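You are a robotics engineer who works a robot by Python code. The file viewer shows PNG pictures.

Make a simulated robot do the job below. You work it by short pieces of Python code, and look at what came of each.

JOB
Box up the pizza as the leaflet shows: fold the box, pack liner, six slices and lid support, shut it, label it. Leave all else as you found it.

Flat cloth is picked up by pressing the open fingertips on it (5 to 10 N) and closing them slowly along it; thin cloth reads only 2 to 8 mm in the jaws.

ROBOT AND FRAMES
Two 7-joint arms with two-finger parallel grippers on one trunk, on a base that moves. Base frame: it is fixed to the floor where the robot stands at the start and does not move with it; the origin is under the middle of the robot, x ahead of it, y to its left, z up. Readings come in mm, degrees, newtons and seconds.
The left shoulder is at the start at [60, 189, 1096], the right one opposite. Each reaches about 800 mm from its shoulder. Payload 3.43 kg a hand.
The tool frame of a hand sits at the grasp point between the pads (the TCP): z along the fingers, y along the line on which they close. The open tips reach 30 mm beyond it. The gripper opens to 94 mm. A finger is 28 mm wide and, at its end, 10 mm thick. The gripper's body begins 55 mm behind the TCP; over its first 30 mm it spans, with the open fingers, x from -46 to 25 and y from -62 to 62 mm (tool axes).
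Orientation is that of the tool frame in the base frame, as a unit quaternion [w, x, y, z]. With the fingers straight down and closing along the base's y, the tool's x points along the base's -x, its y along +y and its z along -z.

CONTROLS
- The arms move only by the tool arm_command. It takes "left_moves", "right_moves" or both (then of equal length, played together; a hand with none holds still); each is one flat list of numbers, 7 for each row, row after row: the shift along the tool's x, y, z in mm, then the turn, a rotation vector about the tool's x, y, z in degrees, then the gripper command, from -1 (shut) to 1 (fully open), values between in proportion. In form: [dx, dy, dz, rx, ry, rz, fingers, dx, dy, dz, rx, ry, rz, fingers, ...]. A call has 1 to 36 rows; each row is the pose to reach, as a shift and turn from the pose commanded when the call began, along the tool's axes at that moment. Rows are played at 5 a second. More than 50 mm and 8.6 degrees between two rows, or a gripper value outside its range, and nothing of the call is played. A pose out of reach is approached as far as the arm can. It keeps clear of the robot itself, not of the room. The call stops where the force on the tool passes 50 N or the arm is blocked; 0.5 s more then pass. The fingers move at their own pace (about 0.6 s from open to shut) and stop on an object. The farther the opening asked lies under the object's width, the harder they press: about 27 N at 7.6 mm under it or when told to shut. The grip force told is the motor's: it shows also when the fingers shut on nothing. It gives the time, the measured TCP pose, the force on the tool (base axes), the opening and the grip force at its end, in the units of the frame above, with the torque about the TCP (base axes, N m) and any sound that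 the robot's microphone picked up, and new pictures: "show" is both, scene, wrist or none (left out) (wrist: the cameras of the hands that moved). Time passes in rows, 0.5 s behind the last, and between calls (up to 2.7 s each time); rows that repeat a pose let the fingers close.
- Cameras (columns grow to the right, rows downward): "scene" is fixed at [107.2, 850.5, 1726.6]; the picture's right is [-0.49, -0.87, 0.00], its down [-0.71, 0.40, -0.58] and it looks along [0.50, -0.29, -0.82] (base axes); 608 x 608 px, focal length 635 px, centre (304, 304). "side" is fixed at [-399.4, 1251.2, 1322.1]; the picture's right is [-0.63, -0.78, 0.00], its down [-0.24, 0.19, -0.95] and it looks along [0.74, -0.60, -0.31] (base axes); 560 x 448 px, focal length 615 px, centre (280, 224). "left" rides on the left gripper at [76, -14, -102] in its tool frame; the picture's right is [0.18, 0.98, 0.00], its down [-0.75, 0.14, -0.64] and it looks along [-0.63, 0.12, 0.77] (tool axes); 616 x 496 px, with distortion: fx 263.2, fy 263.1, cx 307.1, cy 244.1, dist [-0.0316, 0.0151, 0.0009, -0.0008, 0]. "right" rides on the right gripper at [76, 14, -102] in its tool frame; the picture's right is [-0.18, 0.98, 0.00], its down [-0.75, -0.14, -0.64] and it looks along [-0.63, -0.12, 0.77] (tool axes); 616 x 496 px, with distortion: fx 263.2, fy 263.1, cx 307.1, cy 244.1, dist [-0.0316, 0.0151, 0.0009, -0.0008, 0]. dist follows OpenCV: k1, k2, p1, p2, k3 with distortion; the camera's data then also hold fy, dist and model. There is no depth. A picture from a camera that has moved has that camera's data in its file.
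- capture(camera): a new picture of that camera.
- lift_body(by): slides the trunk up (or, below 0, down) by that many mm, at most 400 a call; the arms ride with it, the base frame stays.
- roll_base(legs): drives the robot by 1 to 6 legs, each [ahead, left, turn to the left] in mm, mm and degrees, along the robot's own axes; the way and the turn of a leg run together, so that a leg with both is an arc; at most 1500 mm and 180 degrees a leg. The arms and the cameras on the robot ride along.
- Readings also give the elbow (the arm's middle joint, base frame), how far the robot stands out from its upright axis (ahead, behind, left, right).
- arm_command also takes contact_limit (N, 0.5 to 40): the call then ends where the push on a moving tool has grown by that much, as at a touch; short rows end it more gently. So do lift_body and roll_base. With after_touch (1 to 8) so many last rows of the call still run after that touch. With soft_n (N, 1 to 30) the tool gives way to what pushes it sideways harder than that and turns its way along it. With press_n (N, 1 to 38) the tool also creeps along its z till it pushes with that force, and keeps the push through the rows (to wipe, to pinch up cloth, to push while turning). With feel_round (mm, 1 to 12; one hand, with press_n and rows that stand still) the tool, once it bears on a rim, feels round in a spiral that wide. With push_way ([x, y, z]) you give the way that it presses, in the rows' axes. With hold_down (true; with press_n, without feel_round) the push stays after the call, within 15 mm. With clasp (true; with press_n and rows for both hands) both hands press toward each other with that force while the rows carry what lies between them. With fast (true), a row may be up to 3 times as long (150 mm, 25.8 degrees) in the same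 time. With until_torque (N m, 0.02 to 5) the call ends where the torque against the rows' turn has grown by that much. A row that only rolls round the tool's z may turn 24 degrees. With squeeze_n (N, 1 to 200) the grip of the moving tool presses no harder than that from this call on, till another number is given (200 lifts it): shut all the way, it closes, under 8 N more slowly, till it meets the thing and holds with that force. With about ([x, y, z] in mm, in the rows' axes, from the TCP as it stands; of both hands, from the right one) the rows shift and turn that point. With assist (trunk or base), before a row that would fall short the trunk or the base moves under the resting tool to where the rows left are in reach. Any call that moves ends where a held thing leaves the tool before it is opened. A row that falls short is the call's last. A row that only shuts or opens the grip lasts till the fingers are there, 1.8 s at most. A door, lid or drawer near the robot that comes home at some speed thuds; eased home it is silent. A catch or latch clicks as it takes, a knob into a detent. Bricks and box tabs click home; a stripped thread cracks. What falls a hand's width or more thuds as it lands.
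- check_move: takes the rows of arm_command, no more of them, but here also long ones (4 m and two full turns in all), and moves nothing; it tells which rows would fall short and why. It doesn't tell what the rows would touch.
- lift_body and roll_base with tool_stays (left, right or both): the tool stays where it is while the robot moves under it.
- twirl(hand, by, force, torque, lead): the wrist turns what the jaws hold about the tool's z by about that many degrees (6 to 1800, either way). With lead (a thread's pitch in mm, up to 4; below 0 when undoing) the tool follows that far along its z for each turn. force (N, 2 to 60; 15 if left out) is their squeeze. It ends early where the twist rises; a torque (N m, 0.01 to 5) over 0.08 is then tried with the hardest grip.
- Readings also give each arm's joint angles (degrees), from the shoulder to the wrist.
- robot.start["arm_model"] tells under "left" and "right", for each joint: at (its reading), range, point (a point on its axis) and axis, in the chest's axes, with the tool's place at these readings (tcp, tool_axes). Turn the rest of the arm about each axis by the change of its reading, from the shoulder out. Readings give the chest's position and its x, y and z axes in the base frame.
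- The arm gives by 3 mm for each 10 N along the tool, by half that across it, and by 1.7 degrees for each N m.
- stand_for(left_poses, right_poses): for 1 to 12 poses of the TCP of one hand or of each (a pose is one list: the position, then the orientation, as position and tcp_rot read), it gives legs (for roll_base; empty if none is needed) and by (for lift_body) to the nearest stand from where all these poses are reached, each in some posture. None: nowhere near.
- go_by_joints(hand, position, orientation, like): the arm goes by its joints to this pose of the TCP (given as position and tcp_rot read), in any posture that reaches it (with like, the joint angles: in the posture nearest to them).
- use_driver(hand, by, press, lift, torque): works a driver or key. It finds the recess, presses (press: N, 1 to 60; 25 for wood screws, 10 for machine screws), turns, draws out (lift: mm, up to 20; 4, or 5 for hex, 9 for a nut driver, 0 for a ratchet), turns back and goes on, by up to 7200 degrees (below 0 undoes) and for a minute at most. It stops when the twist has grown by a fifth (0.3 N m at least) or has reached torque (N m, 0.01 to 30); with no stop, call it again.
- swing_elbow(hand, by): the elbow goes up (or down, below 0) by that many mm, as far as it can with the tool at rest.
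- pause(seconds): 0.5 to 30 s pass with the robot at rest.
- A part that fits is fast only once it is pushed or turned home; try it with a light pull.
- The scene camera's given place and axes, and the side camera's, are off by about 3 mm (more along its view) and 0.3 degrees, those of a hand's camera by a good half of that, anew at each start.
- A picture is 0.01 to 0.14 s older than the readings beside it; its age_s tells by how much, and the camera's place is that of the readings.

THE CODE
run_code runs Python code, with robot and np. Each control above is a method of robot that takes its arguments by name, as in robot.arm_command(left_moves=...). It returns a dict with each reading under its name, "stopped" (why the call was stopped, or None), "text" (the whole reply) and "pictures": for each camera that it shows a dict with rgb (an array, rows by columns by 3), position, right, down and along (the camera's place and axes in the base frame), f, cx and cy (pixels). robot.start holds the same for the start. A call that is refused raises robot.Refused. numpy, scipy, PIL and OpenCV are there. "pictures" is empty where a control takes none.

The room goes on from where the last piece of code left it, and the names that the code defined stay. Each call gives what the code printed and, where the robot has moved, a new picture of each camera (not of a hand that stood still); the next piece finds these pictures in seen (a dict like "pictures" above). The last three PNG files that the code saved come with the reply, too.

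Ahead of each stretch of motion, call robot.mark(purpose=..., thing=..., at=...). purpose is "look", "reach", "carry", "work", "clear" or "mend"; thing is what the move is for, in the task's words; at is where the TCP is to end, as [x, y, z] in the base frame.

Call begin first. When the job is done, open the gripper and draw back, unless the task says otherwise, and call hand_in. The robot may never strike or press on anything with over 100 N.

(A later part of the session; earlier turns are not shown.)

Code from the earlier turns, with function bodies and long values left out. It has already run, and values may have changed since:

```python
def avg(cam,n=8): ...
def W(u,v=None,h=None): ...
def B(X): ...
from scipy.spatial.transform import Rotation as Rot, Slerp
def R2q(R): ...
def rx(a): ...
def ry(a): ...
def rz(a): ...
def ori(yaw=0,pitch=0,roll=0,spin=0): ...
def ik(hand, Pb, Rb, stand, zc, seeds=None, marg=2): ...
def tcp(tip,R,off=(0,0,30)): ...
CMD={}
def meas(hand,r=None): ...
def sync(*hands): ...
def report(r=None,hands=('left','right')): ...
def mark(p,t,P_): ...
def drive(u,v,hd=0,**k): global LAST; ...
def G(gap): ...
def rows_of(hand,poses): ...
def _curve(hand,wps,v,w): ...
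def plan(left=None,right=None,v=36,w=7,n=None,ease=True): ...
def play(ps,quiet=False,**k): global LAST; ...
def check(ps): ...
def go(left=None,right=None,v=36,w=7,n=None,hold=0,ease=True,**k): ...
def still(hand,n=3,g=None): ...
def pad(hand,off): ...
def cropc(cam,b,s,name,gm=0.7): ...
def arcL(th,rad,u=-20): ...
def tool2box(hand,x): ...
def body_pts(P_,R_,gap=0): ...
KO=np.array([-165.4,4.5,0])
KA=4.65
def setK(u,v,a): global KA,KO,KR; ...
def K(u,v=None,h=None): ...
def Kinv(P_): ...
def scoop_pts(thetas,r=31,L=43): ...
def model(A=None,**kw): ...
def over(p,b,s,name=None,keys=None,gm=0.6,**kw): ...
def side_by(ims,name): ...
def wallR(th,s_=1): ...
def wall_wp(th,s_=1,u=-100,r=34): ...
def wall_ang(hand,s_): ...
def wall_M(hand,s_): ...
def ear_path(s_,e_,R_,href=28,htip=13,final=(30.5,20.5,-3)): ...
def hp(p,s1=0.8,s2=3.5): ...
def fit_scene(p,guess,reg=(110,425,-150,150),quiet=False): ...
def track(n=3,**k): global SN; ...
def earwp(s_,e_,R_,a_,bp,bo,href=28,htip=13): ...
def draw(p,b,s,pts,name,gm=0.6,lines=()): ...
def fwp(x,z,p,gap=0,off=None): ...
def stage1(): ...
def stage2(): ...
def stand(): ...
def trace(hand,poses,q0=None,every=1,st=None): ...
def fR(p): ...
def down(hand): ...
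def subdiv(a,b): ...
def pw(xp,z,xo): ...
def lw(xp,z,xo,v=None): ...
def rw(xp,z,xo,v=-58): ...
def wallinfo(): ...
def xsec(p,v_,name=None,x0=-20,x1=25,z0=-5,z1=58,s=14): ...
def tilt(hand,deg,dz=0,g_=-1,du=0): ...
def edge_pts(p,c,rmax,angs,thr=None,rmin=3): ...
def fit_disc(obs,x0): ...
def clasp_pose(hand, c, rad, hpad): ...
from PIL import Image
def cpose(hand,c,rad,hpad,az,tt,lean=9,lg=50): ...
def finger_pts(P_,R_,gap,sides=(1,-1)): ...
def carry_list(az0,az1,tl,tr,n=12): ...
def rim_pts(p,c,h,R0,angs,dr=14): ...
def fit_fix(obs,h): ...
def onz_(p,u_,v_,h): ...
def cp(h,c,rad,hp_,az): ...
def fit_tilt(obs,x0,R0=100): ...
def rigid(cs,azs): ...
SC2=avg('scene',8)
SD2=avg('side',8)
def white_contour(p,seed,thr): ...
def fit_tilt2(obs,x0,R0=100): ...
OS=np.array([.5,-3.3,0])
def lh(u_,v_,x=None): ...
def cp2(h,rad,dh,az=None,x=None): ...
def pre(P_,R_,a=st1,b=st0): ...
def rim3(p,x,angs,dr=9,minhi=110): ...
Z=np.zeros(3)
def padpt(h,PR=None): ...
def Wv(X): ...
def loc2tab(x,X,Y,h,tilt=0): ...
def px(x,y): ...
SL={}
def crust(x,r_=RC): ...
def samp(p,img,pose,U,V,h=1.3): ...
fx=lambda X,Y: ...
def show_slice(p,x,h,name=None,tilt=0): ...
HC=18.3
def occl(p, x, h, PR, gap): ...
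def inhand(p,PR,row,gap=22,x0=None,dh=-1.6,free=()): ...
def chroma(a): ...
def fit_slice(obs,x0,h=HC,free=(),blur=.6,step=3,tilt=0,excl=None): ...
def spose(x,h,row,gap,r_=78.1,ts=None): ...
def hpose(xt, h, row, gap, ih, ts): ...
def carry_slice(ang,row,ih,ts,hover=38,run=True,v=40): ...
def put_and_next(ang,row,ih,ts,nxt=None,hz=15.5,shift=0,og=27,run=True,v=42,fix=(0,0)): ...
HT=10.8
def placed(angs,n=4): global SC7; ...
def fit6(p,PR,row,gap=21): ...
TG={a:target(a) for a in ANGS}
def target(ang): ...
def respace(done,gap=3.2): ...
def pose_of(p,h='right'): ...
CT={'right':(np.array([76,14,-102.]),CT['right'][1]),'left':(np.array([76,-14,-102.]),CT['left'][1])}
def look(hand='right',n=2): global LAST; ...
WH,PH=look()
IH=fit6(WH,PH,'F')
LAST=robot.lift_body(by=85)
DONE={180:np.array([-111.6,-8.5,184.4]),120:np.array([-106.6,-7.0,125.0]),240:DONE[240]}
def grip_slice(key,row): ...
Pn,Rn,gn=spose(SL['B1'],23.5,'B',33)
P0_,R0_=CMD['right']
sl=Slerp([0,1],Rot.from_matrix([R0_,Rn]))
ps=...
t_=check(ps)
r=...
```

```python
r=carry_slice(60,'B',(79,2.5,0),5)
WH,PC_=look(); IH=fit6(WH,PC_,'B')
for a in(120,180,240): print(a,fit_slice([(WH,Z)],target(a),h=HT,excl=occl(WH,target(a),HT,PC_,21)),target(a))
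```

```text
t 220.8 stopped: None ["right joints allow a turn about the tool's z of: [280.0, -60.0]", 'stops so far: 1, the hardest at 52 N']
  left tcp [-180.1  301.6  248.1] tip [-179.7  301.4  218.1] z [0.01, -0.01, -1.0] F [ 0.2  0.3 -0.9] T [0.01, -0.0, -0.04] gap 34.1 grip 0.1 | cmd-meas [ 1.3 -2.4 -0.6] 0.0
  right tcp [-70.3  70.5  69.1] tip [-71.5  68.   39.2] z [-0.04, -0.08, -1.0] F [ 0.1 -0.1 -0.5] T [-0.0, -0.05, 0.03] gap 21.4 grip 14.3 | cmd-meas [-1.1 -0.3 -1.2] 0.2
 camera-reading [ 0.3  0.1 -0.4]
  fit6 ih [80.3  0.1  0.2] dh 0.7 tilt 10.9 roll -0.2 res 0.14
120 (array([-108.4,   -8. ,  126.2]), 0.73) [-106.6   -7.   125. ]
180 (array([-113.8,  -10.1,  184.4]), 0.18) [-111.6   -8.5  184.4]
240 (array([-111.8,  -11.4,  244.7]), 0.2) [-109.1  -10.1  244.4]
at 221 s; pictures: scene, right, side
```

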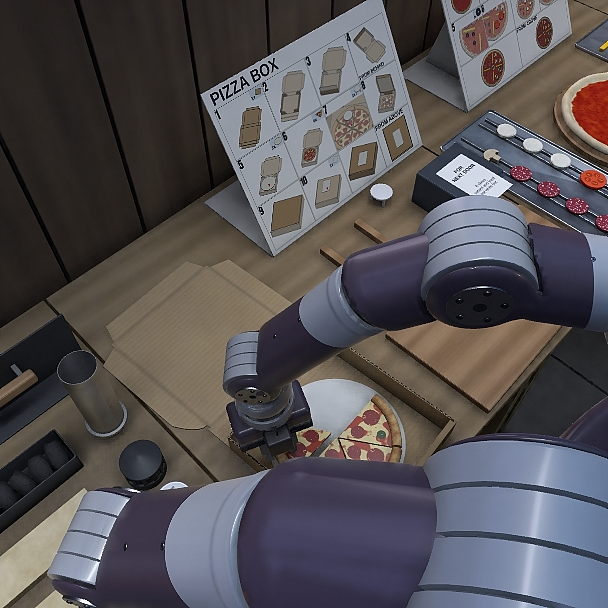

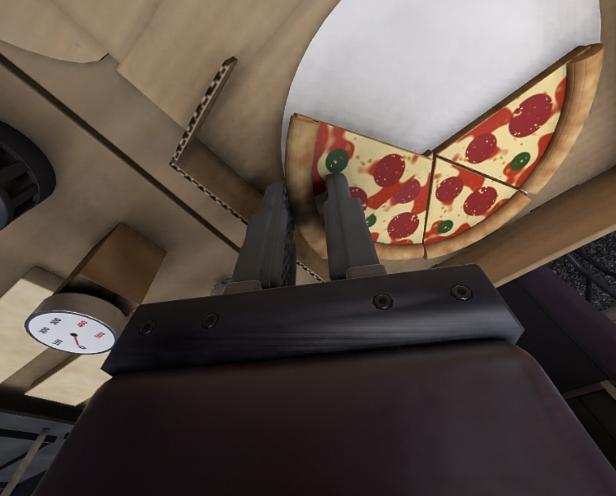

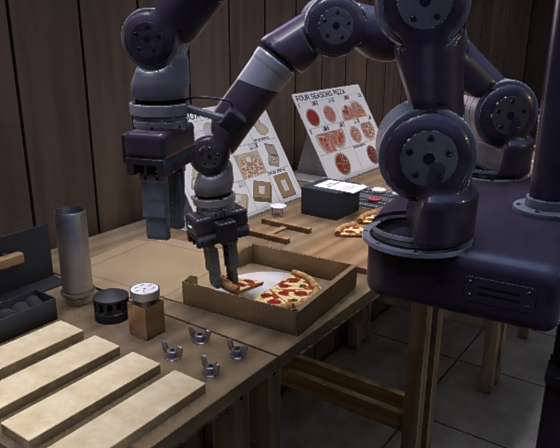

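```python
r=put_and_next(60,'B',(80,0.6,.2),4,nxt=spose(SL['B2'],23.5,'B',33),hz=13.5,shift=1.2,og=27.5,fix=(-1.2,-.7))
D2=placed([60,240])
ok=grip_slice('B2','B'); print(ok)
```

```text
set: F [-0.8, -0.3, -0.1] None tip [-73.5  66.   16.3]
t 226.0 stopped: None ["right joints allow a turn about the tool's z of: [270.0, -60.0]", 'stops so far: 1, the hardest at 52 N']
  left tcp [-179.3  299.9  248.2] tip [-178.9  299.7  218.2] z [0.01, -0.01, -1.0] F [ 1.2  0.7 -1. ] T [0.0, 0.0, 0.03] gap 34.1 grip 0.1 | cmd-meas [ 0.5 -0.8 -0.7] 0.1
  right tcp [ -54.2 -367.5   51.7] tip [ -60.5 -367.6   22.4] z [-0.21, -0.0, -0.98] F [-0.4  0.   0.3] T [0.01, 0.01, 0.0] gap 33.6 grip 0.0 | cmd-meas [0.  0.3 1.1] 0.2
liner (scene+off) [-107.4   -6.1] 40 PC [-107.9   -8.9]
  60 [-102.1   -3.6   66. ] 0.79 radial,tangential,turn off [ 1.9 -0.9] 1.0
  240 [-109.    -8.9  244.4] 0.28 radial,tangential,turn off [-1.2 -0.4] -0.1
 camera-reading [-0.5 -2.   0.7]
  slice [-139.1 -370.3    1.8] 0.24 tcp in slice [78.1 -1.9] da 0.5
  was [-138.5 -369.3    1.5]
grip: tip [ -61.3 -365.6   20. ] gap 20.6 16.1 F [0.2, -0.8, 0.3] None
True
at 227 s; pictures: scene, right, side
```

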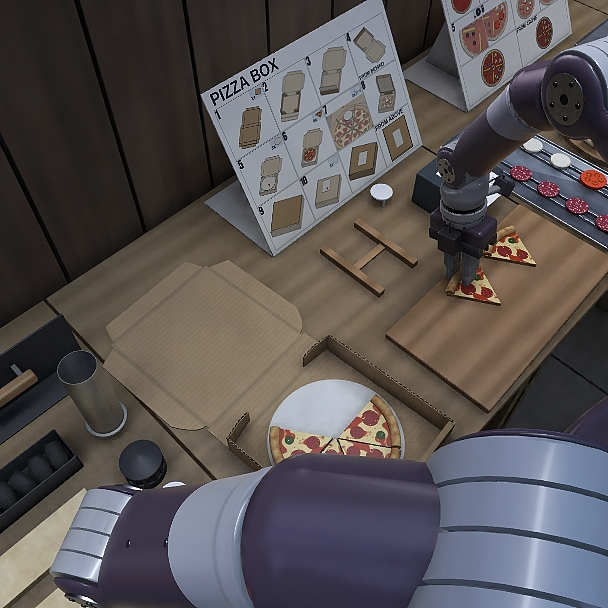

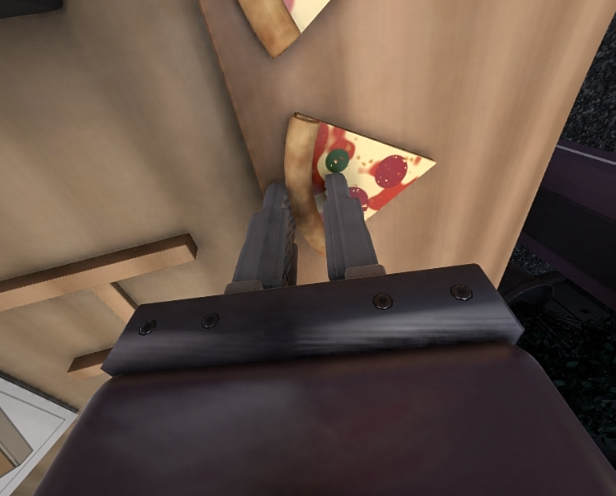

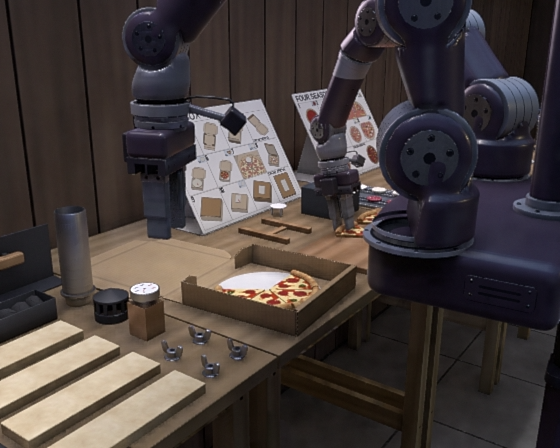

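```python
k0=np.r_[KO[:2],KA]; k1=track(); print(k1-k0)
sh=D2[240][:2]-DONE[240][:2]; print('shift',sh)
half=lambda X,Y:Y>-2
x60,e=fit_slice([(SC7,OS)],target(60),h=HT+.5,blur=1.2,excl=half); print(x60,e)
DONE={180:DONE[180]+np.r_[sh,0],120:DONE[120]+np.r_[sh,0],240:D2[240],60:x60}; respace(DONE)
r=carry_slice(300,'B',(80,0.6,0.2),4)
WH,PC_=look(); IH=fit6(WH,PC_,'B')
for a in(60,120,180,240): print(a,fit_slice([(WH,Z)],target(a),h=HT,excl=occl(WH,target(a),HT,PC_,21)),target(a))
```

```text
scene fit [-112.75, -5.68, 4.88] 0.61
[ 0.3  1.5 -0. ]
shift [0.2 1.2]
[-103.4   -2.7   65.1] 0.23
gaps [3.2 3.2 2.5 2.7 3.2 3.2] {0: [2.6, 1.0], 60: [4.5, 6.2], 120: [1.5, 3.1], 180: [-3.5, 1.6], 240: [-1.0, 0.0], 300: [2.4, -2.5]}
t 230.4 stopped: None ["right joints allow a turn about the tool's z of: [190.0, -150.0]", 'stops so far: 1, the hardest at 52 N']
  left tcp [-179.2  300.1  249.1] tip [-178.9  299.9  219.1] z [0.01, -0.01, -1.0] F [-0.1 -0.5  0.1] T [0.03, 0.04, 0.02] gap 34.1 grip 0.1 | cmd-meas [ 0.5 -1.  -1.6] 0.0
  right tcp [-56.3 -77.4  68.6] tip [-57.5 -75.6  38.7] z [-0.04, 0.06, -1.0] F [ 0.4 -0.3 -0.6] T [-0.01, -0.03, -0.04] gap 20.0 grip 13.8 | cmd-meas [-1.7 -0.9 -0.7] 0.3
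 camera-reading [-2.3 -1.3  0. ]
  fit6 ih [81.4 -1.9  0.4] dh -5.8 tilt 10.6 roll 2.0 res 0.17
60 (array([-104.8,   -2.6,   65.2]), 0.17) [-103.4   -2.7   65.1]
120 (array([-108.6,   -5.9,  124.8]), 0.19) [-106.4   -5.8  125. ]
180 (array([-113.1,   -7.2,  184.5]), 0.35) [-111.4   -7.3  184.4]
240 (array([-111. ,   -8.9,  244.5]), 0.44) [-109.    -8.9  244.4]
at 230 s; pictures: scene, right, side
```

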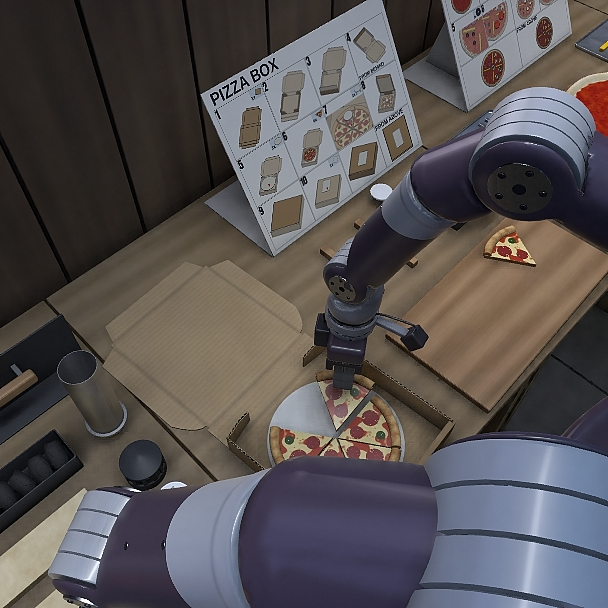

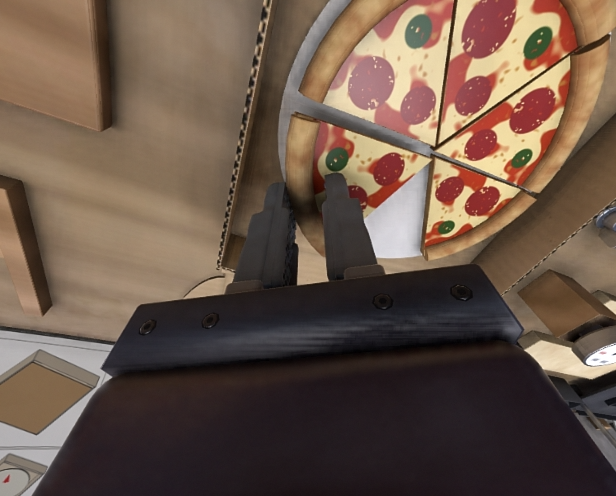

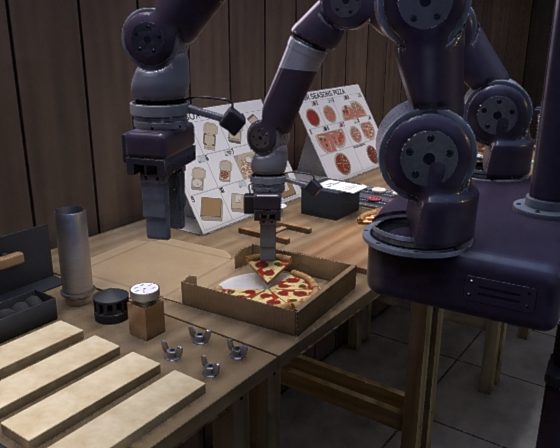

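```python
r=put_and_next(300,'B',(80.3,-0.2,.3),4,nxt=spose(SL['B3'],23.5,'B',33),hz=14.5,shift=1.0,og=26.5,fix=(-.75,.65))
D2=placed([300,240])
ok=grip_slice('B3','B'); print(ok)
```

```text
set: F [0.0, 1.1, 0.4] None tip [-60.7 -75.5  18.5]
t 235.3 stopped: None ["right joints allow a turn about the tool's z of: [290.0, -50.0]", 'stops so far: 1, the hardest at 52 N']
  left tcp [-178.3  300.   248.9] tip [-178.   299.8  218.9] z [0.01, -0.01, -1.0] F [-0.5  0.5  0. ] T [0.0, 0.0, -0.04] gap 34.1 grip 0.1 | cmd-meas [-0.4 -0.8 -1.4] 0.1
  right tcp [ -52.6 -478.8   53.1] tip [ -58.9 -479.    23.8] z [-0.21, -0.01, -0.98] F [-1.6 -1.   0.3] T [-0.0, -0.04, 0.0] gap 33.5 grip 0.0 | cmd-meas [ 1.1  0.3 -0.3] 0.3
liner (scene+off) [-107.3   -6.4] 27 PC [-107.9   -8.9]
  300 [-104.5  -11.   304.2] 0.26 radial,tangential,turn off [0.3 1.1] -0.8
  240 [-108.9   -8.8  244.3] 0.26 radial,tangential,turn off [-0.1  0.1] -0.0
 camera-reading [-0.4 -2.9  0.2]
  slice [-136.5 -481.9    1.7] 0.27 tcp in slice [77.1 -2.4] da 0.4
  was [-135.8 -480.9    1.6]
grip: tip [ -57.5 -477.    20.3] gap 20.9 16.1 F [1.4, 0.6, 1.8] None
True
at 237 s; pictures: scene, right, side
```

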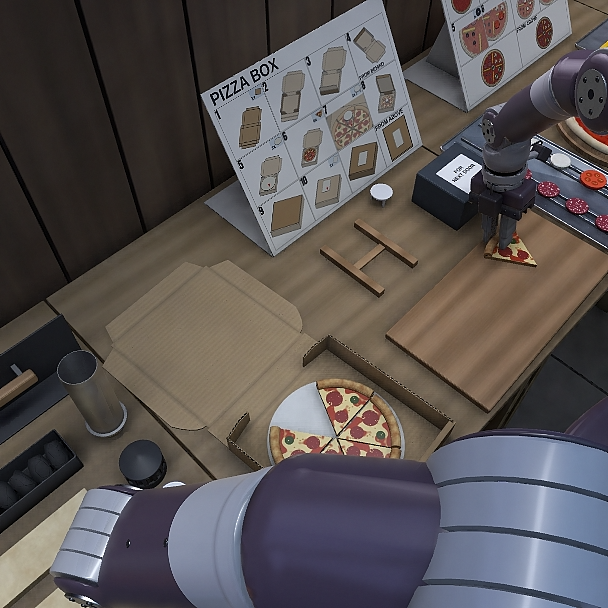

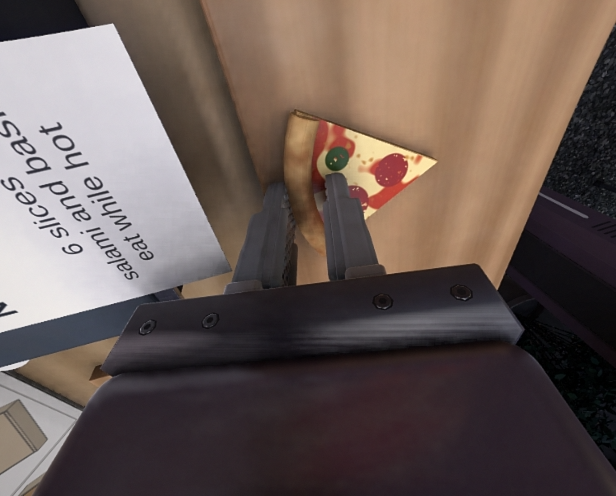

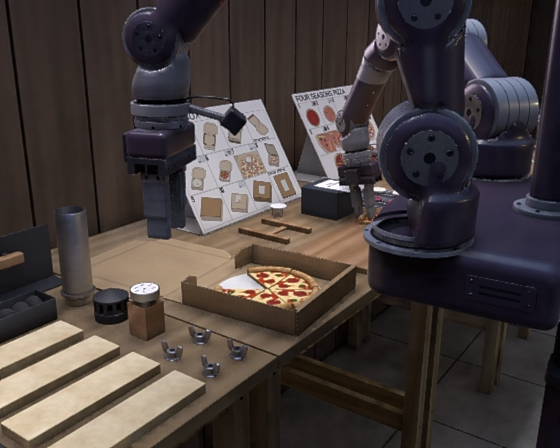

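```python
WLAB=avg('right',4)
DONE[300]=D2[300]; DONE[240]=D2[240]; respace(DONE,gap=3.6)
r=carry_slice(0,'B',(80.3,-0.5,0.3),6)
WH,PC_=look(); IH=fit6(WH,PC_,'B')
NB={}
for a in(60,120,180,240,300): NB[a],e=fit_slice([(WH,Z)],target(a),h=HT,excl=occl(WH,target(a),HT,PC_,21)); print(a,NB[a],e,NB[a]-target(a))
```

```text
gaps [3.6 3.2 2.5 2.6 4.  3.6] {0: [4.1, 1.5], 60: [4.5, 6.2], 120: [1.5, 3.1], 180: [-3.5, 1.6], 240: [-1.0, 0.1], 300: [3.4, -2.1]}
t 240.7 stopped: None ["right joints allow a turn about the tool's z of: [240.0, -100.0]", 'stops so far: 1, the hardest at 52 N']
  left tcp [-180.4  299.8  248.6] tip [-180.   299.6  218.6] z [0.01, -0.01, -1.0] F [-0.7  0.2  0.5] T [0.01, 0.02, 0.04] gap 34.1 grip 0.0 | cmd-meas [ 1.6 -0.6 -1.1] 0.0
  right tcp [-21.7  -0.7  69.2] tip [-25.   -1.   39.4] z [-0.11, -0.01, -0.99] F [-0.3 -0.6 -0.4] T [-0.01, -0.01, 0.01] gap 20.2 grip 13.9 | cmd-meas [ 1.   0.1 -1.4] 0.4
 camera-reading [-0.1 -2.1 -0.9]
  fit6 ih [81.   0.6  0.4] dh -2.8 tilt 9.2 roll 0.4 res 0.11
60 [-105.8   -4.6   65.2] 0.68 [-2.5 -1.9  0.1]
120 [-109.5   -7.9  124.6] 0.18 [-3.1 -2.1 -0.4]
180 [-113.9   -9.   184.3] 0.2 [-2.5 -1.7 -0.1]
240 [-111.6  -10.3  244.6] 0.22 [-2.7 -1.5  0.2]
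300 [-107.6  -12.9  304.7] 0.24 [-3.1 -1.9  0.5]
at 241 s; pictures: scene, right, side
```

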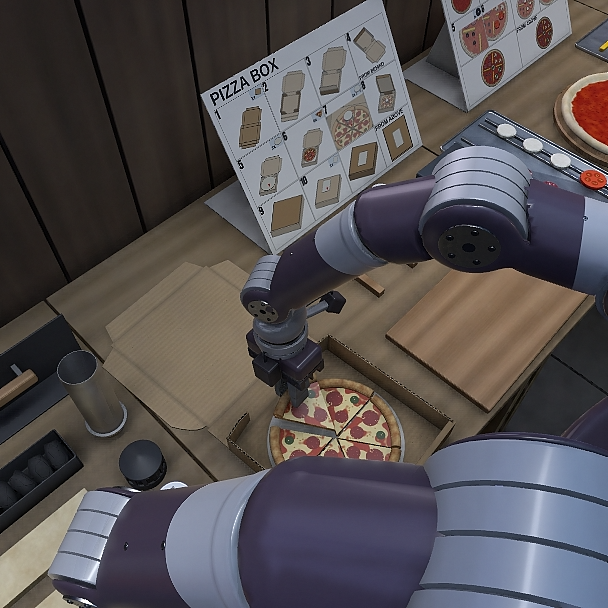

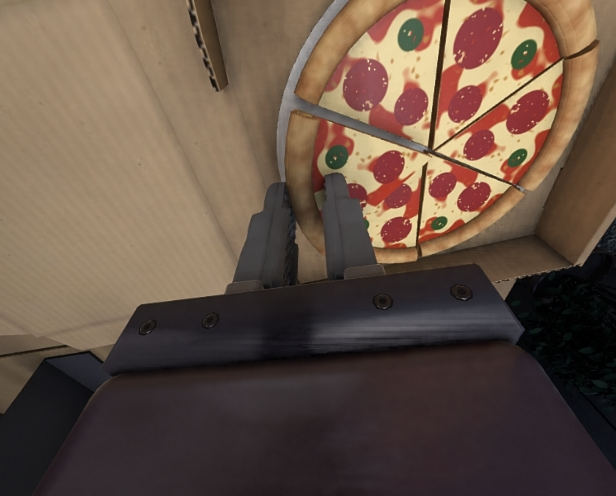

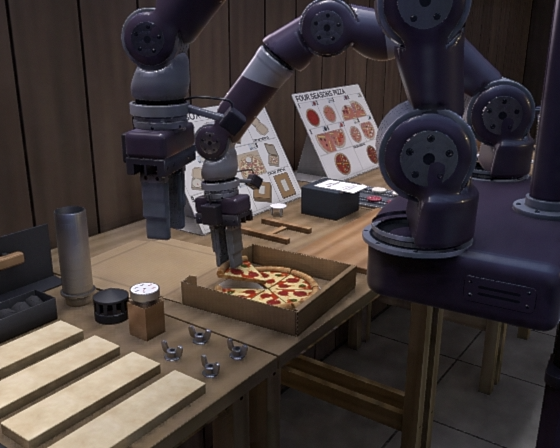

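```python
def disc_pts(p,c,h,R0,dr=6,step=8): return rim_pts(p,c,h,R0,np.arange(0,360,step),dr=dr)
ps_=disc_pts(SC2,(165.5,-417),24,21.6)
for h in(22,24,26): print(h,fit_fix([(SC2,ps_)],h))
a=Image.fromarray(SC2['rgb']).crop((362,176,402,216)).resize((800,800),Image.BICUBIC); b=Image.fromarray(SD2['rgb']).crop((263,196,293,226)).resize((800,800),Image.BICUBIC)
Image.fromarray(np.hstack([np.array(a),np.array(b)])).save('a.png')
```

```text
22 (array([ 167.9, -420.2,   21.5]), np.float64(0.2))
24 (array([ 166.7, -418.5,   21.4]), np.float64(0.2))
26 (array([ 165.5, -416.8,   21.4]), np.float64(0.2))
at 241 s; pictures: a.png
```

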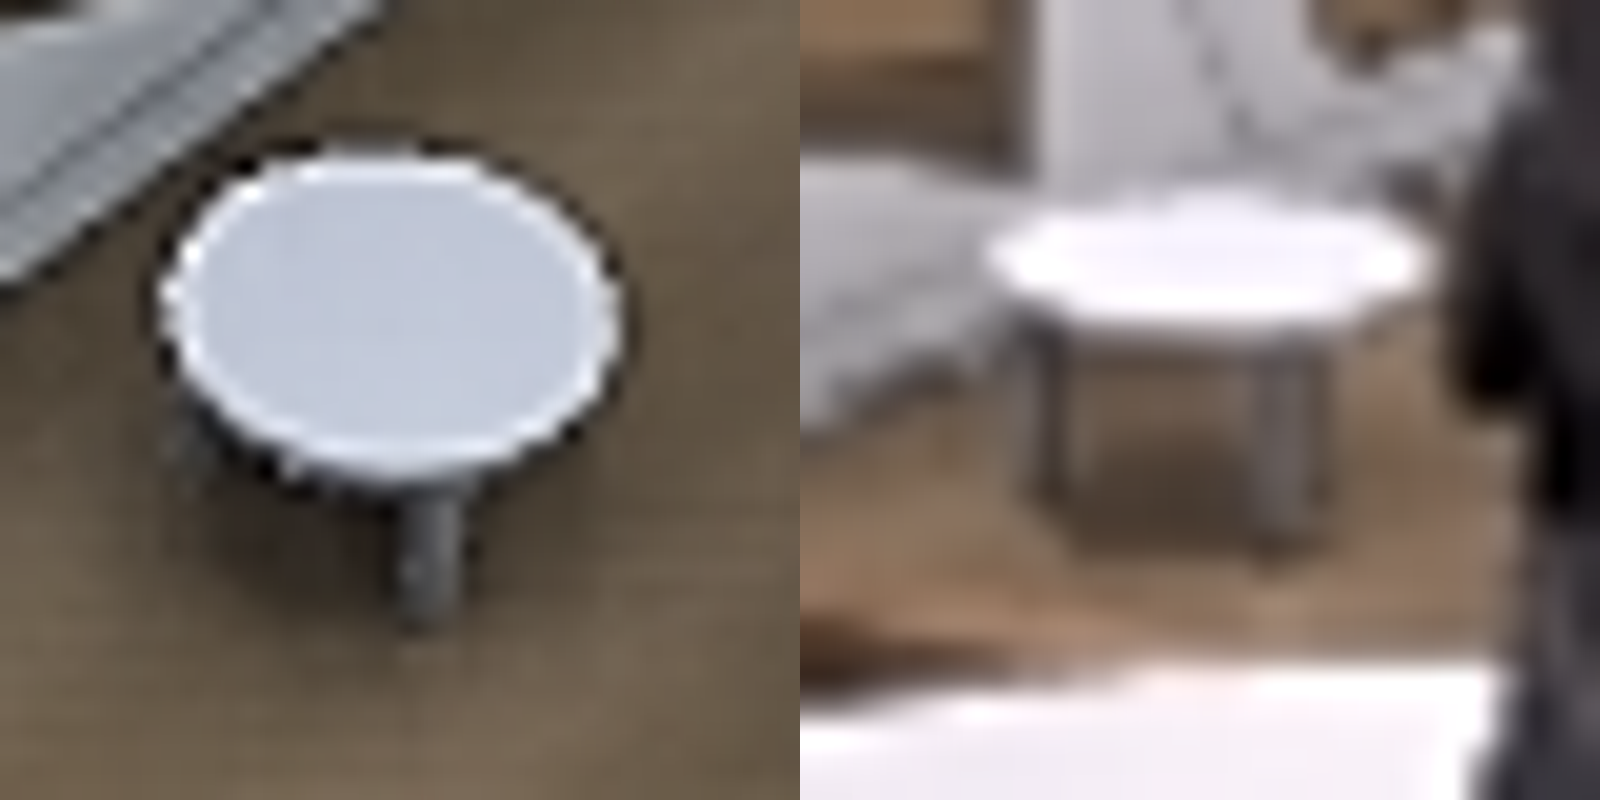

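```python
SUP=np.array([166.,-421,24.5]); RS=ori(yaw=-22,pitch=25)
Ph=tcp(SUP+RS@[0,0,-22],RS)
print(ik('right',Ph,RS,*stand(),seeds=[[20,50,15,60,0,30,0]]), ik('right',tcp(SUP+RS@[0,0,10],RS),RS,*stand(),seeds=[[20,50,15,60,0,30,0]]))
xt=target(0); ih=(80.8,.4,.4); P1,R1,_=hpose(xt,14.5,'B',-1,ih,6); P0_,R0_=CMD['right']; P1=P1+(P0_-meas('right')[0])+[-1.2,-.5,0]
rows=[(np.r_[P1[:2]+[1.5,0],P0_[2]-10],R1,-1),(P1+[.5,0,2.5],R1,-1),(P1,R1,-1),(P1,R1,G(28)),(P1+[0,0,3],R1,G(28))]
mark('carry','slice',P1); r=play({'right':rows},show='wrist')
if not r['stopped']:
    Pu=P1+[0,0,30]; sl=Slerp([0,1],Rot.from_matrix([R1,RS])); f=lambda s_,z_:np.r_[(Pu*(1-s_)+Ph*s_)[:2],z_]
    ps=plan(right=[(Pu,R1,G(28),1),(f(.06,98),sl(.07).as_matrix(),G(30),1.2),(f(.45,112),sl(.5).as_matrix(),G(50)),(Ph+RS@[0,0,-35],sl(.97).as_matrix(),G(64)),(Ph,RS,G(64),1.4)],v=42,w=7.7,ease=False)
    t_=check(ps); print(len(ps['right']),t_)
    if t_.startswith('every'): mark('reach','lid support',Ph); r=play(ps,show='both')
```

```text
(np.float64(0.0), array([23. , 58. , 15. , 64.1, -5.8, 18.1,  9.3])) (np.float64(0.0), array([23.1, 64.5, 15. , 56.1, -5.3, 19.5,  8.6]))
t 242.3 stopped: None ["right joints allow a turn about the tool's z of: [240.0, -100.0]", 'stops so far: 1, the hardest at 52 N']
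  left tcp [-180.5  299.8  248.6] tip [-180.1  299.6  218.6] z [0.01, -0.01, -1.0] F [-0.1  0.3 -0.2] T [0.01, 0.01, -0.02] gap 34.1 grip 0.0 | cmd-meas [ 1.7 -0.7 -1.1] 0.0
  right tcp [-21.7   2.8  46.1] tip [-24.9   2.6  16.3] z [-0.11, -0.01, -0.99] F [ 0.5 -0.1  1. ] T [-0.02, -0.0, 0.01] gap 28.0 grip 0.1 | cmd-meas [ 1.3 -1.7  0.3] 0.2
18 every row is in reach
t 247.0 stopped: None ["right joints allow a turn about the tool's z of: [160.0, -180.0]", 'stops so far: 1, the hardest at 52 N']
  left tcp [-178.9  298.1  248.6] tip [-178.6  298.   218.6] z [0.01, -0.01, -1.0] F [ 0.6 -0.1 -0.1] T [0.01, -0.0, 0.03] gap 34.1 grip 0.1 | cmd-meas [ 0.2  1.  -1.1] 0.1
  right tcp [ 142.8 -411.3   72. ] tip [ 154.5 -416.1   44.8] z [0.39, -0.16, -0.91] F [-0.7 -0.5 -0.1] T [-0.01, 0.01, 0.05] gap 63.7 grip 0.0 | cmd-meas [ 2.8 -1.4 -0.4] 0.3
at 247 s; pictures: scene, right, side
```

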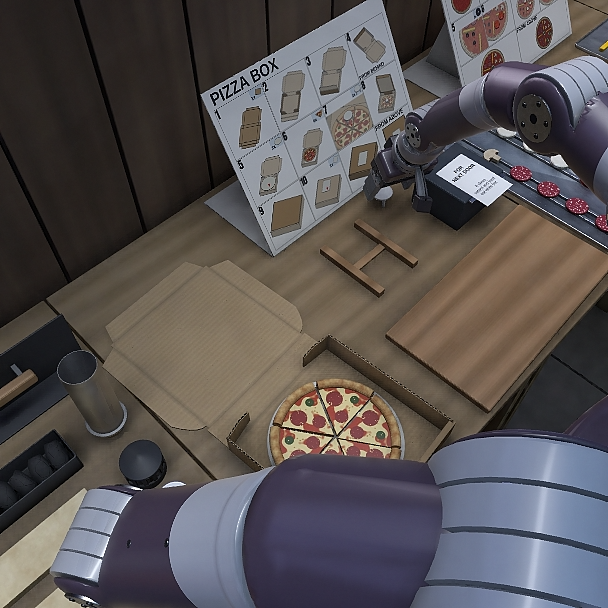

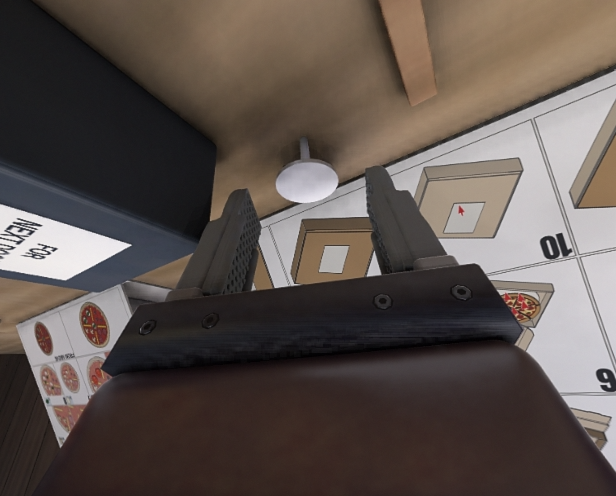

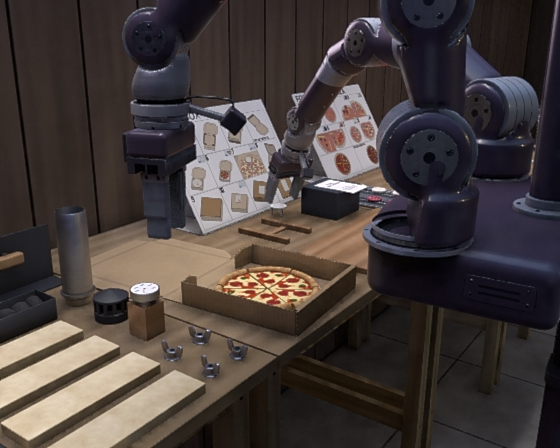

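```python
WS,PC_=look(n=3)
pw=disc_pts(WS,SUP,25,21.4,dr=7); print(len(pw))
for h in(23,25,27): print(h,fit_fix([(WS,pw)],h))
Image.fromarray(WS['rgb']).crop((260,120,360,215)).resize((1000,950),Image.BICUBIC).save('a.png')
print('foot',B(onz_(WS,304.3,140.5,-1)))
D2=placed([0,300]); 
Image.fromarray(SC7['rgb']).crop((255,365,420,470)).resize((1320,840),Image.LANCZOS).save('b.png')
```

```text
camera-reading [ 1.3 -1.1 -0.5]
45
23 (array([ 168.1, -423. ,   20.7]), np.float64(0.19))
25 (array([ 165.8, -421.8,   20.4]), np.float64(0.19))
27 (array([ 163.6, -420.6,   20. ]), np.float64(0.19))
foot [ 155.5 -415.2   -1. ]
liner (scene+off) [-109.7   -8.7] 10 PC [-107.9   -8.9]
  0 [-101.7   -7.6    5.2] 0.27 radial,tangential,turn off [ 2.2 -0.4] 0.2
  300 [-104.5  -11.   304.2] 0.27 radial,tangential,turn off [ 0. -0.] -0.0
at 247 s; pictures: a.png, b.png
```

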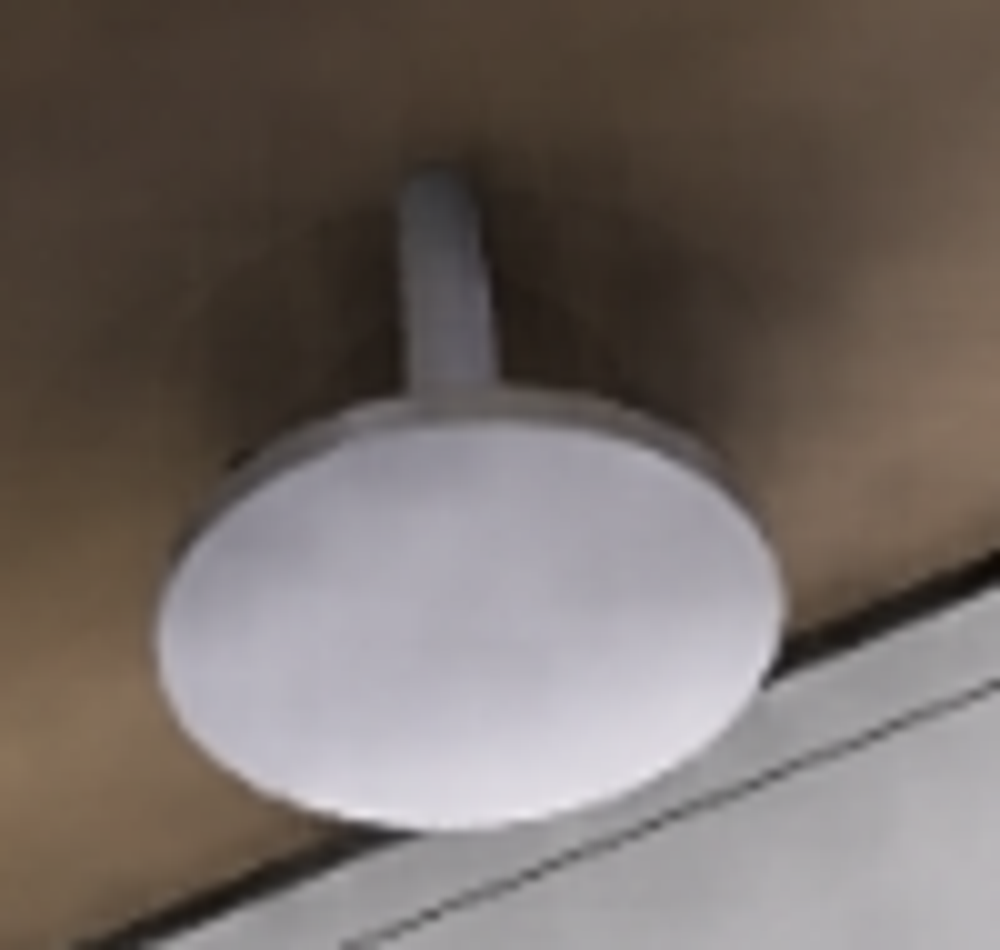

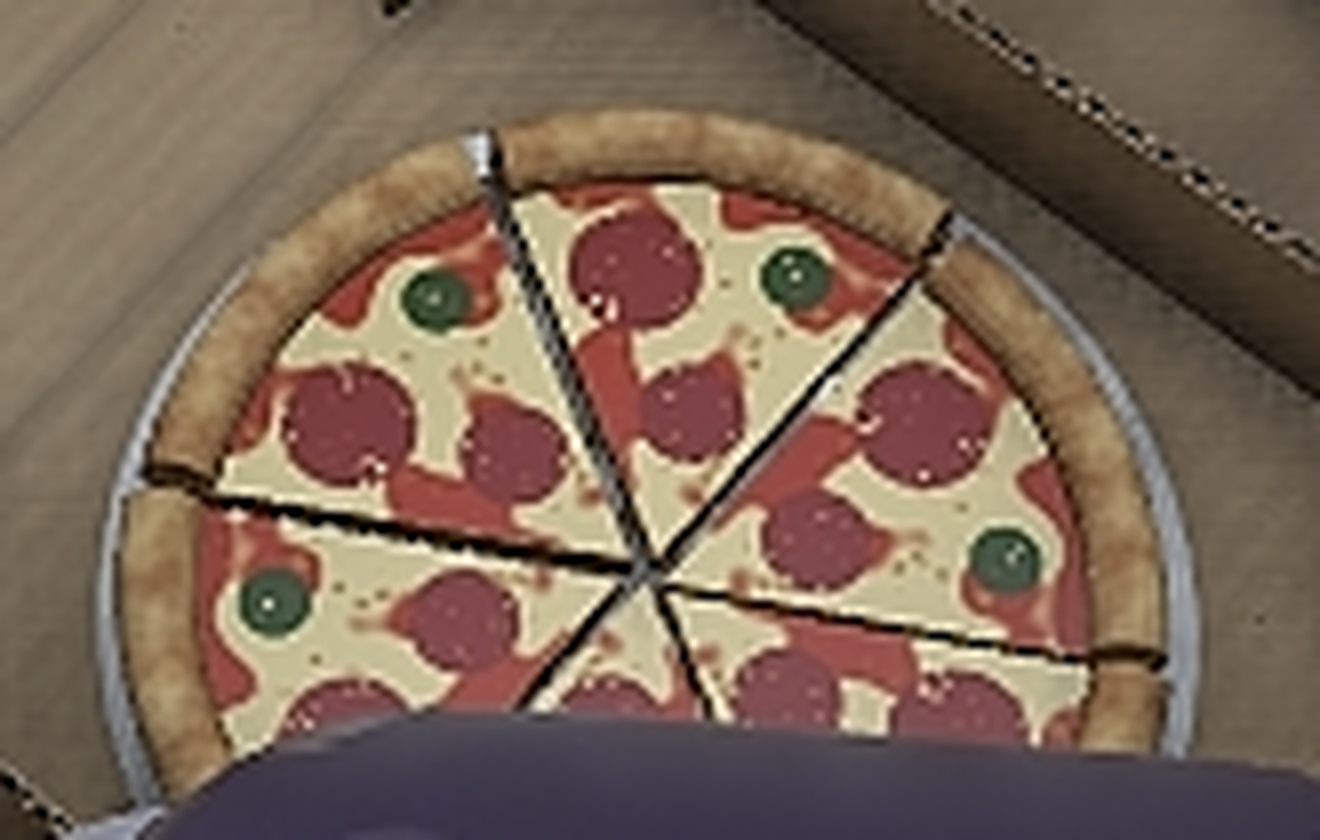

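```python
SUP=np.array([166.6,-421.8,23.]); err=CMD['right'][0]-meas('right')[0]
P1=tcp(SUP+RS@[0,0,10],RS)+err; mark('reach','lid support',P1)
r=play({'right':[((CMD['right'][0]+P1*2)/3,RS,G(60)),(P1,RS,G(54)),(P1,RS,-1)]},squeeze_n=8,show='wrist')
WS2,PC_=look(); tp=PC_[0]+PC_[1]@[0,0,30]
pw=disc_pts(WS2,SUP,24,21,dr=5); c,e=fit_fix([(WS2,pw)],24); print(c,e,len(pw)); print('foot',B(onz_(WS2,304,150,-1)))
SIN=PC_[1].T@(np.r_[c[:2],24]-PC_[0]); print('top centre in tool',SIN)
Image.fromarray(WS2['rgb']).crop((240,120,380,250)).resize((980,910),Image.BICUBIC).save('a.png')
```

```text
t 249.2 stopped: None ["right joints allow a turn about the tool's z of: [160.0, -180.0]", 'stops so far: 1, the hardest at 52 N']
  left tcp [-178.8  298.   248.6] tip [-178.4  297.8  218.6] z [0.01, -0.01, -1.0] F [-0.7  0.1 -0.3] T [0.01, -0.0, -0.01] gap 34.1 grip 0.1 | cmd-meas [ 0.   1.1 -1.1] 0.1
  right tcp [ 158.1 -417.4   42.2] tip [ 169.8 -422.2   15. ] z [0.39, -0.16, -0.91] F [ 0.8 -0.  -0.5] T [0.02, -0.01, 0.0] gap 41.2 grip 7.5 | cmd-meas [ 2.8 -2.1 -1.2] 0.3
 camera-reading [ 0.8  1.1 -1.7]
[ 182.4 -406.3    4.8] 0.0 2
foot [ 150.  -409.1   -1. ]
top centre in tool [-9.4 18.2 22.5]
at 249 s; pictures: scene, right, side, a.png
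```

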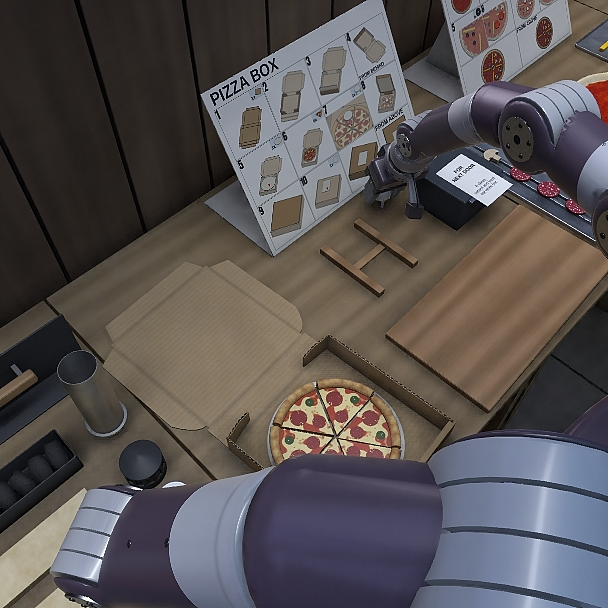

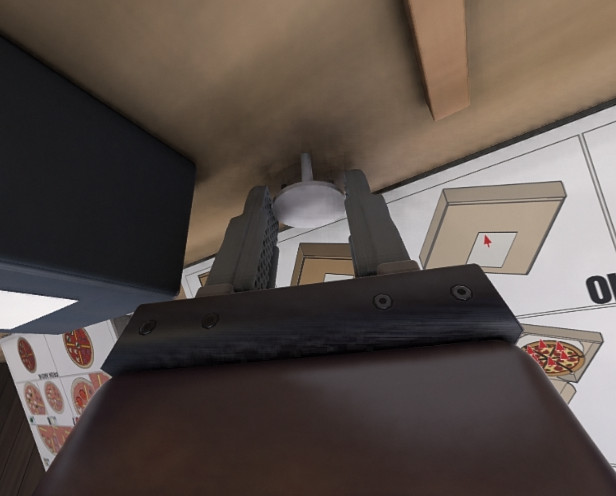

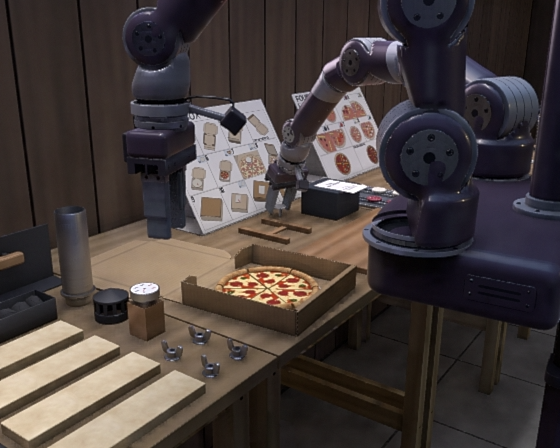

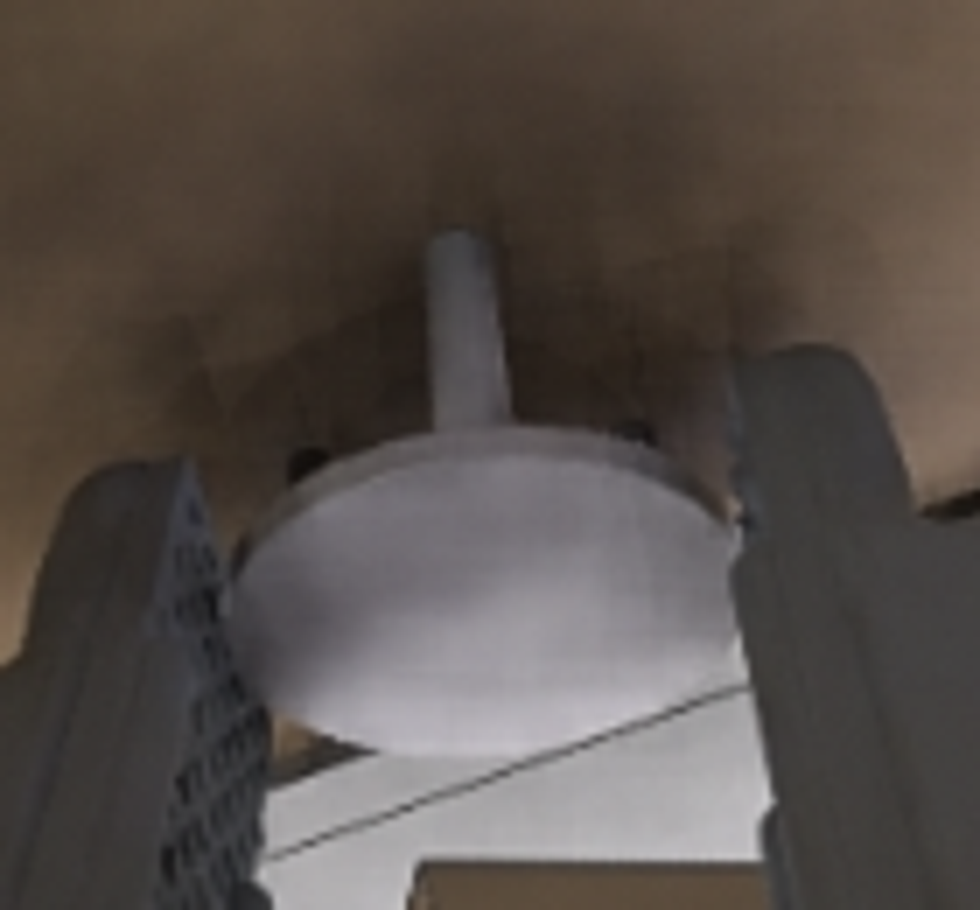

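```python
ft=np.array([B(onz_(WS2,*q,-1)) for q in((305.5,155.3),(284,186.3),(330.7,182.3))]); cs=ft.mean(0); print(ft,cs,[round(np.degrees(np.arctan2(*(f_-cs)[1::-1])),1) for f_ in ft],np.linalg.norm(ft-cs,axis=1))
SIN=PC_[1].T@(np.r_[(cs[:2]+SUP[:2])/2,-1]-PC_[0]); print('feet centre in tool',SIN)
al=np.mean([(np.degrees(np.arctan2(*(f_-cs)[1::-1]))-150+60)%120-60 for f_ in ft])+150; print(al)
RS2=rz(125-al)@RS; PZ=np.array([-106.8,-7.9])
def sup_pose(h): return np.r_[PZ,h]-RS2@SIN
P0_,R0_=CMD['right']; Pa=sup_pose(52); sl=Slerp([0,1],Rot.from_matrix([R0_,RS2])); f=lambda s_,z_:np.r_[(P0_*(1-s_)+Pa*s_)[:2],z_]
ps=plan(right=[(f(.03,P0_[2]+22),R0_,-1,1.3),(f(.25,Pa[2]+12),sl(.25).as_matrix(),-1),(f(.85,Pa[2]+12),sl(.9).as_matrix(),-1),(sup_pose(42),RS2,-1),(sup_pose(21),RS2,-1,1.3)],v=42)
t_=check(ps); print(len(ps['right']),t_); trace('right',ps['right'],every=3)
if t_.startswith('every'):
    mark('carry','lid support',sup_pose(12)); r=play(ps,show='both')
```

```text
[[ 153.7 -410.5   -1. ]
 [ 167.8 -434.9   -1. ]
 [ 181.9 -409.9   -1. ]] [ 167.8 -418.4   -1. ] [np.float64(150.7), np.float64(-90.0), np.float64(31.2)] [16.2 16.5 16.5]
feet centre in tool [ 9.1 -0.4 41.5]
150.62389358432813
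16 every row is in reach
0 0.0 [23. 63. 15. 57. -6. 20.  9.] dq 2
3 0.0 [ 15.  47.  15.  84. -35.  13.  50.] dq 22
6 0.0 [ -0.  39.  15. 103. -77.  16. 113.] dq 16
9 0.0 [-19.  36.  15. 111. -74.  23. 134.] dq 7
12 0.0 [-39.  38.  15. 108. -54.  31. 140.] dq 7
15 0.0 [-45.  45.  15. 103. -53.  32. 147.] dq 1
t 253.3 stopped: None ["right joints allow a turn about the tool's z of: [50.0, -320.0]", 'stops so far: 1, the hardest at 52 N']
  left tcp [-178.   300.5  248.2] tip [-177.6  300.3  218.2] z [0.01, -0.01, -1.0] F [ 0.4 -0.2  0. ] T [-0.0, 0.03, 0.01] gap 34.1 grip 0.0 | cmd-meas [-0.8 -1.3 -0.7] 0.0
  right tcp [-115.8    1.3   65.4] tip [-107.4   -8.1   38.2] z [0.28, -0.31, -0.91] F [ 0.8  0.4 -0.7] T [-0.01, 0.0, 0.01] gap 41.2 grip 7.3 | cmd-meas [ 3. -2. -3.] 0.3
at 253 s; pictures: scene, right, side
```

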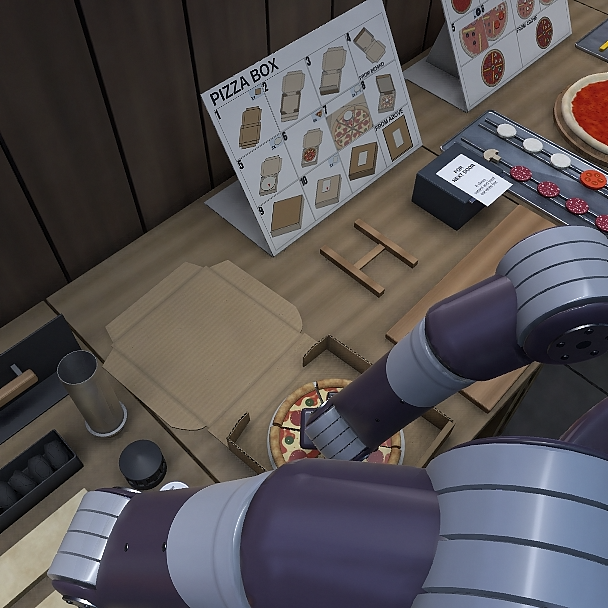

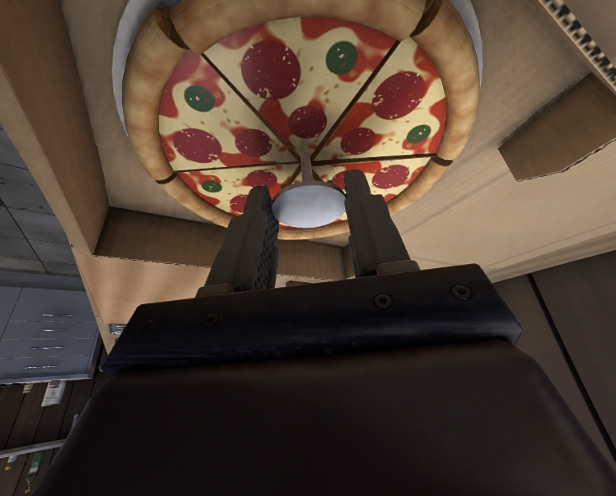

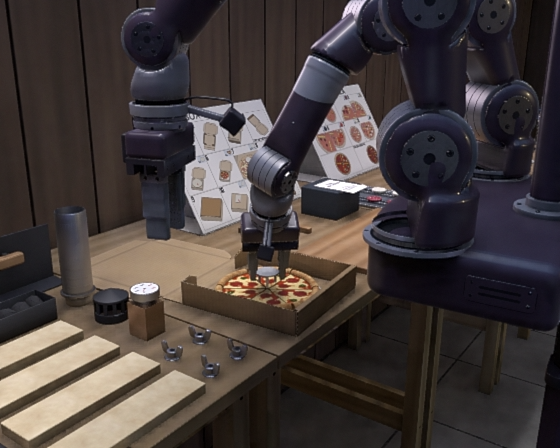

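```python
WS3,PC_=look(); TG[0]=D2[0]
NB={}
for a in(60,120,180): NB[a],e=fit_slice([(WS3,Z)],target(a),h=HT,excl=lambda X,Y:X<22); print(a,NB[a],e,NB[a]-target(a))
offc=np.mean([NB[a][:2]-target(a)[:2] for a in NB],0); cen=np.mean([target(a)[:2] for a in(0,120,240)],0)+offc
SINc=PC_[1].T@(np.r_[(cs[:2]*2+SUP[:2])/3,-1]-pose_of(WS2)[0]) if False else pose_of(WS2)[1].T@(np.r_[cs[:2],-1]-pose_of(WS2)[0])
now=PC_[0]+PC_[1]@SINc; print('pizza centre',cen,'feet centre',now)
d_=np.r_[cen-now[:2],0]; P_,R_=CMD['right']; dz=now[2]-HT
mark('carry','lid support',P_+d_-[0,0,dz])
r=play({'right':[(P_+d_-[0,0,z_],R_,-1) for z_ in(dz-6,dz-3,dz-1,dz+1,dz+3)]},contact_limit=1.5,show='wrist')
```

```text
camera-reading [ 0.6 -0.2 -1.3]
60 [-103.6   -3.6   65. ] 0.22 [-0.2 -0.9 -0.1]
120 [-106.2   -6.5  124.9] 0.29 [ 0.2 -0.7 -0.1]
180 [-110.7   -7.3  184.4] 0.22 [0.7 0.  0. ]
pizza centre [-105.4   -8. ] feet centre [-108.2   -4.7   22.6]
t 254.8 stopped: stopped in row 4 (right hand): the force on the tool changed by as much as was asked; the commanded pose now lies on the row's line, as far along as the tool got ["right joints allow a turn about the tool's z of: [50.0, -320.0]", 'stops so far: 1, the hardest at 52 N', "stopped in row 4 (right hand): the force on the tool changed by as much as was asked; the commanded pose now lies on the row's line, as far along as the tool got"]
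  left tcp [-178.   300.5  248.2] tip [-177.6  300.3  218.2] z [0.01, -0.01, -1.0] F [-0.5  0.8  1.2] T [-0.01, 0.02, 0.03] gap 34.1 grip 0.1 | cmd-meas [-0.8 -1.3 -0.7] 0.0
  right tcp [-111.8   -1.    54.2] tip [-103.3  -10.3   27. ] z [0.28, -0.31, -0.91] F [-0.4 -0.5 -0.3] T [0.0, 0.0, 0.01] gap 41.2 grip 8.2 | cmd-meas [0. 0. 0.] 0.0
at 255 s; pictures: scene, right, side
```

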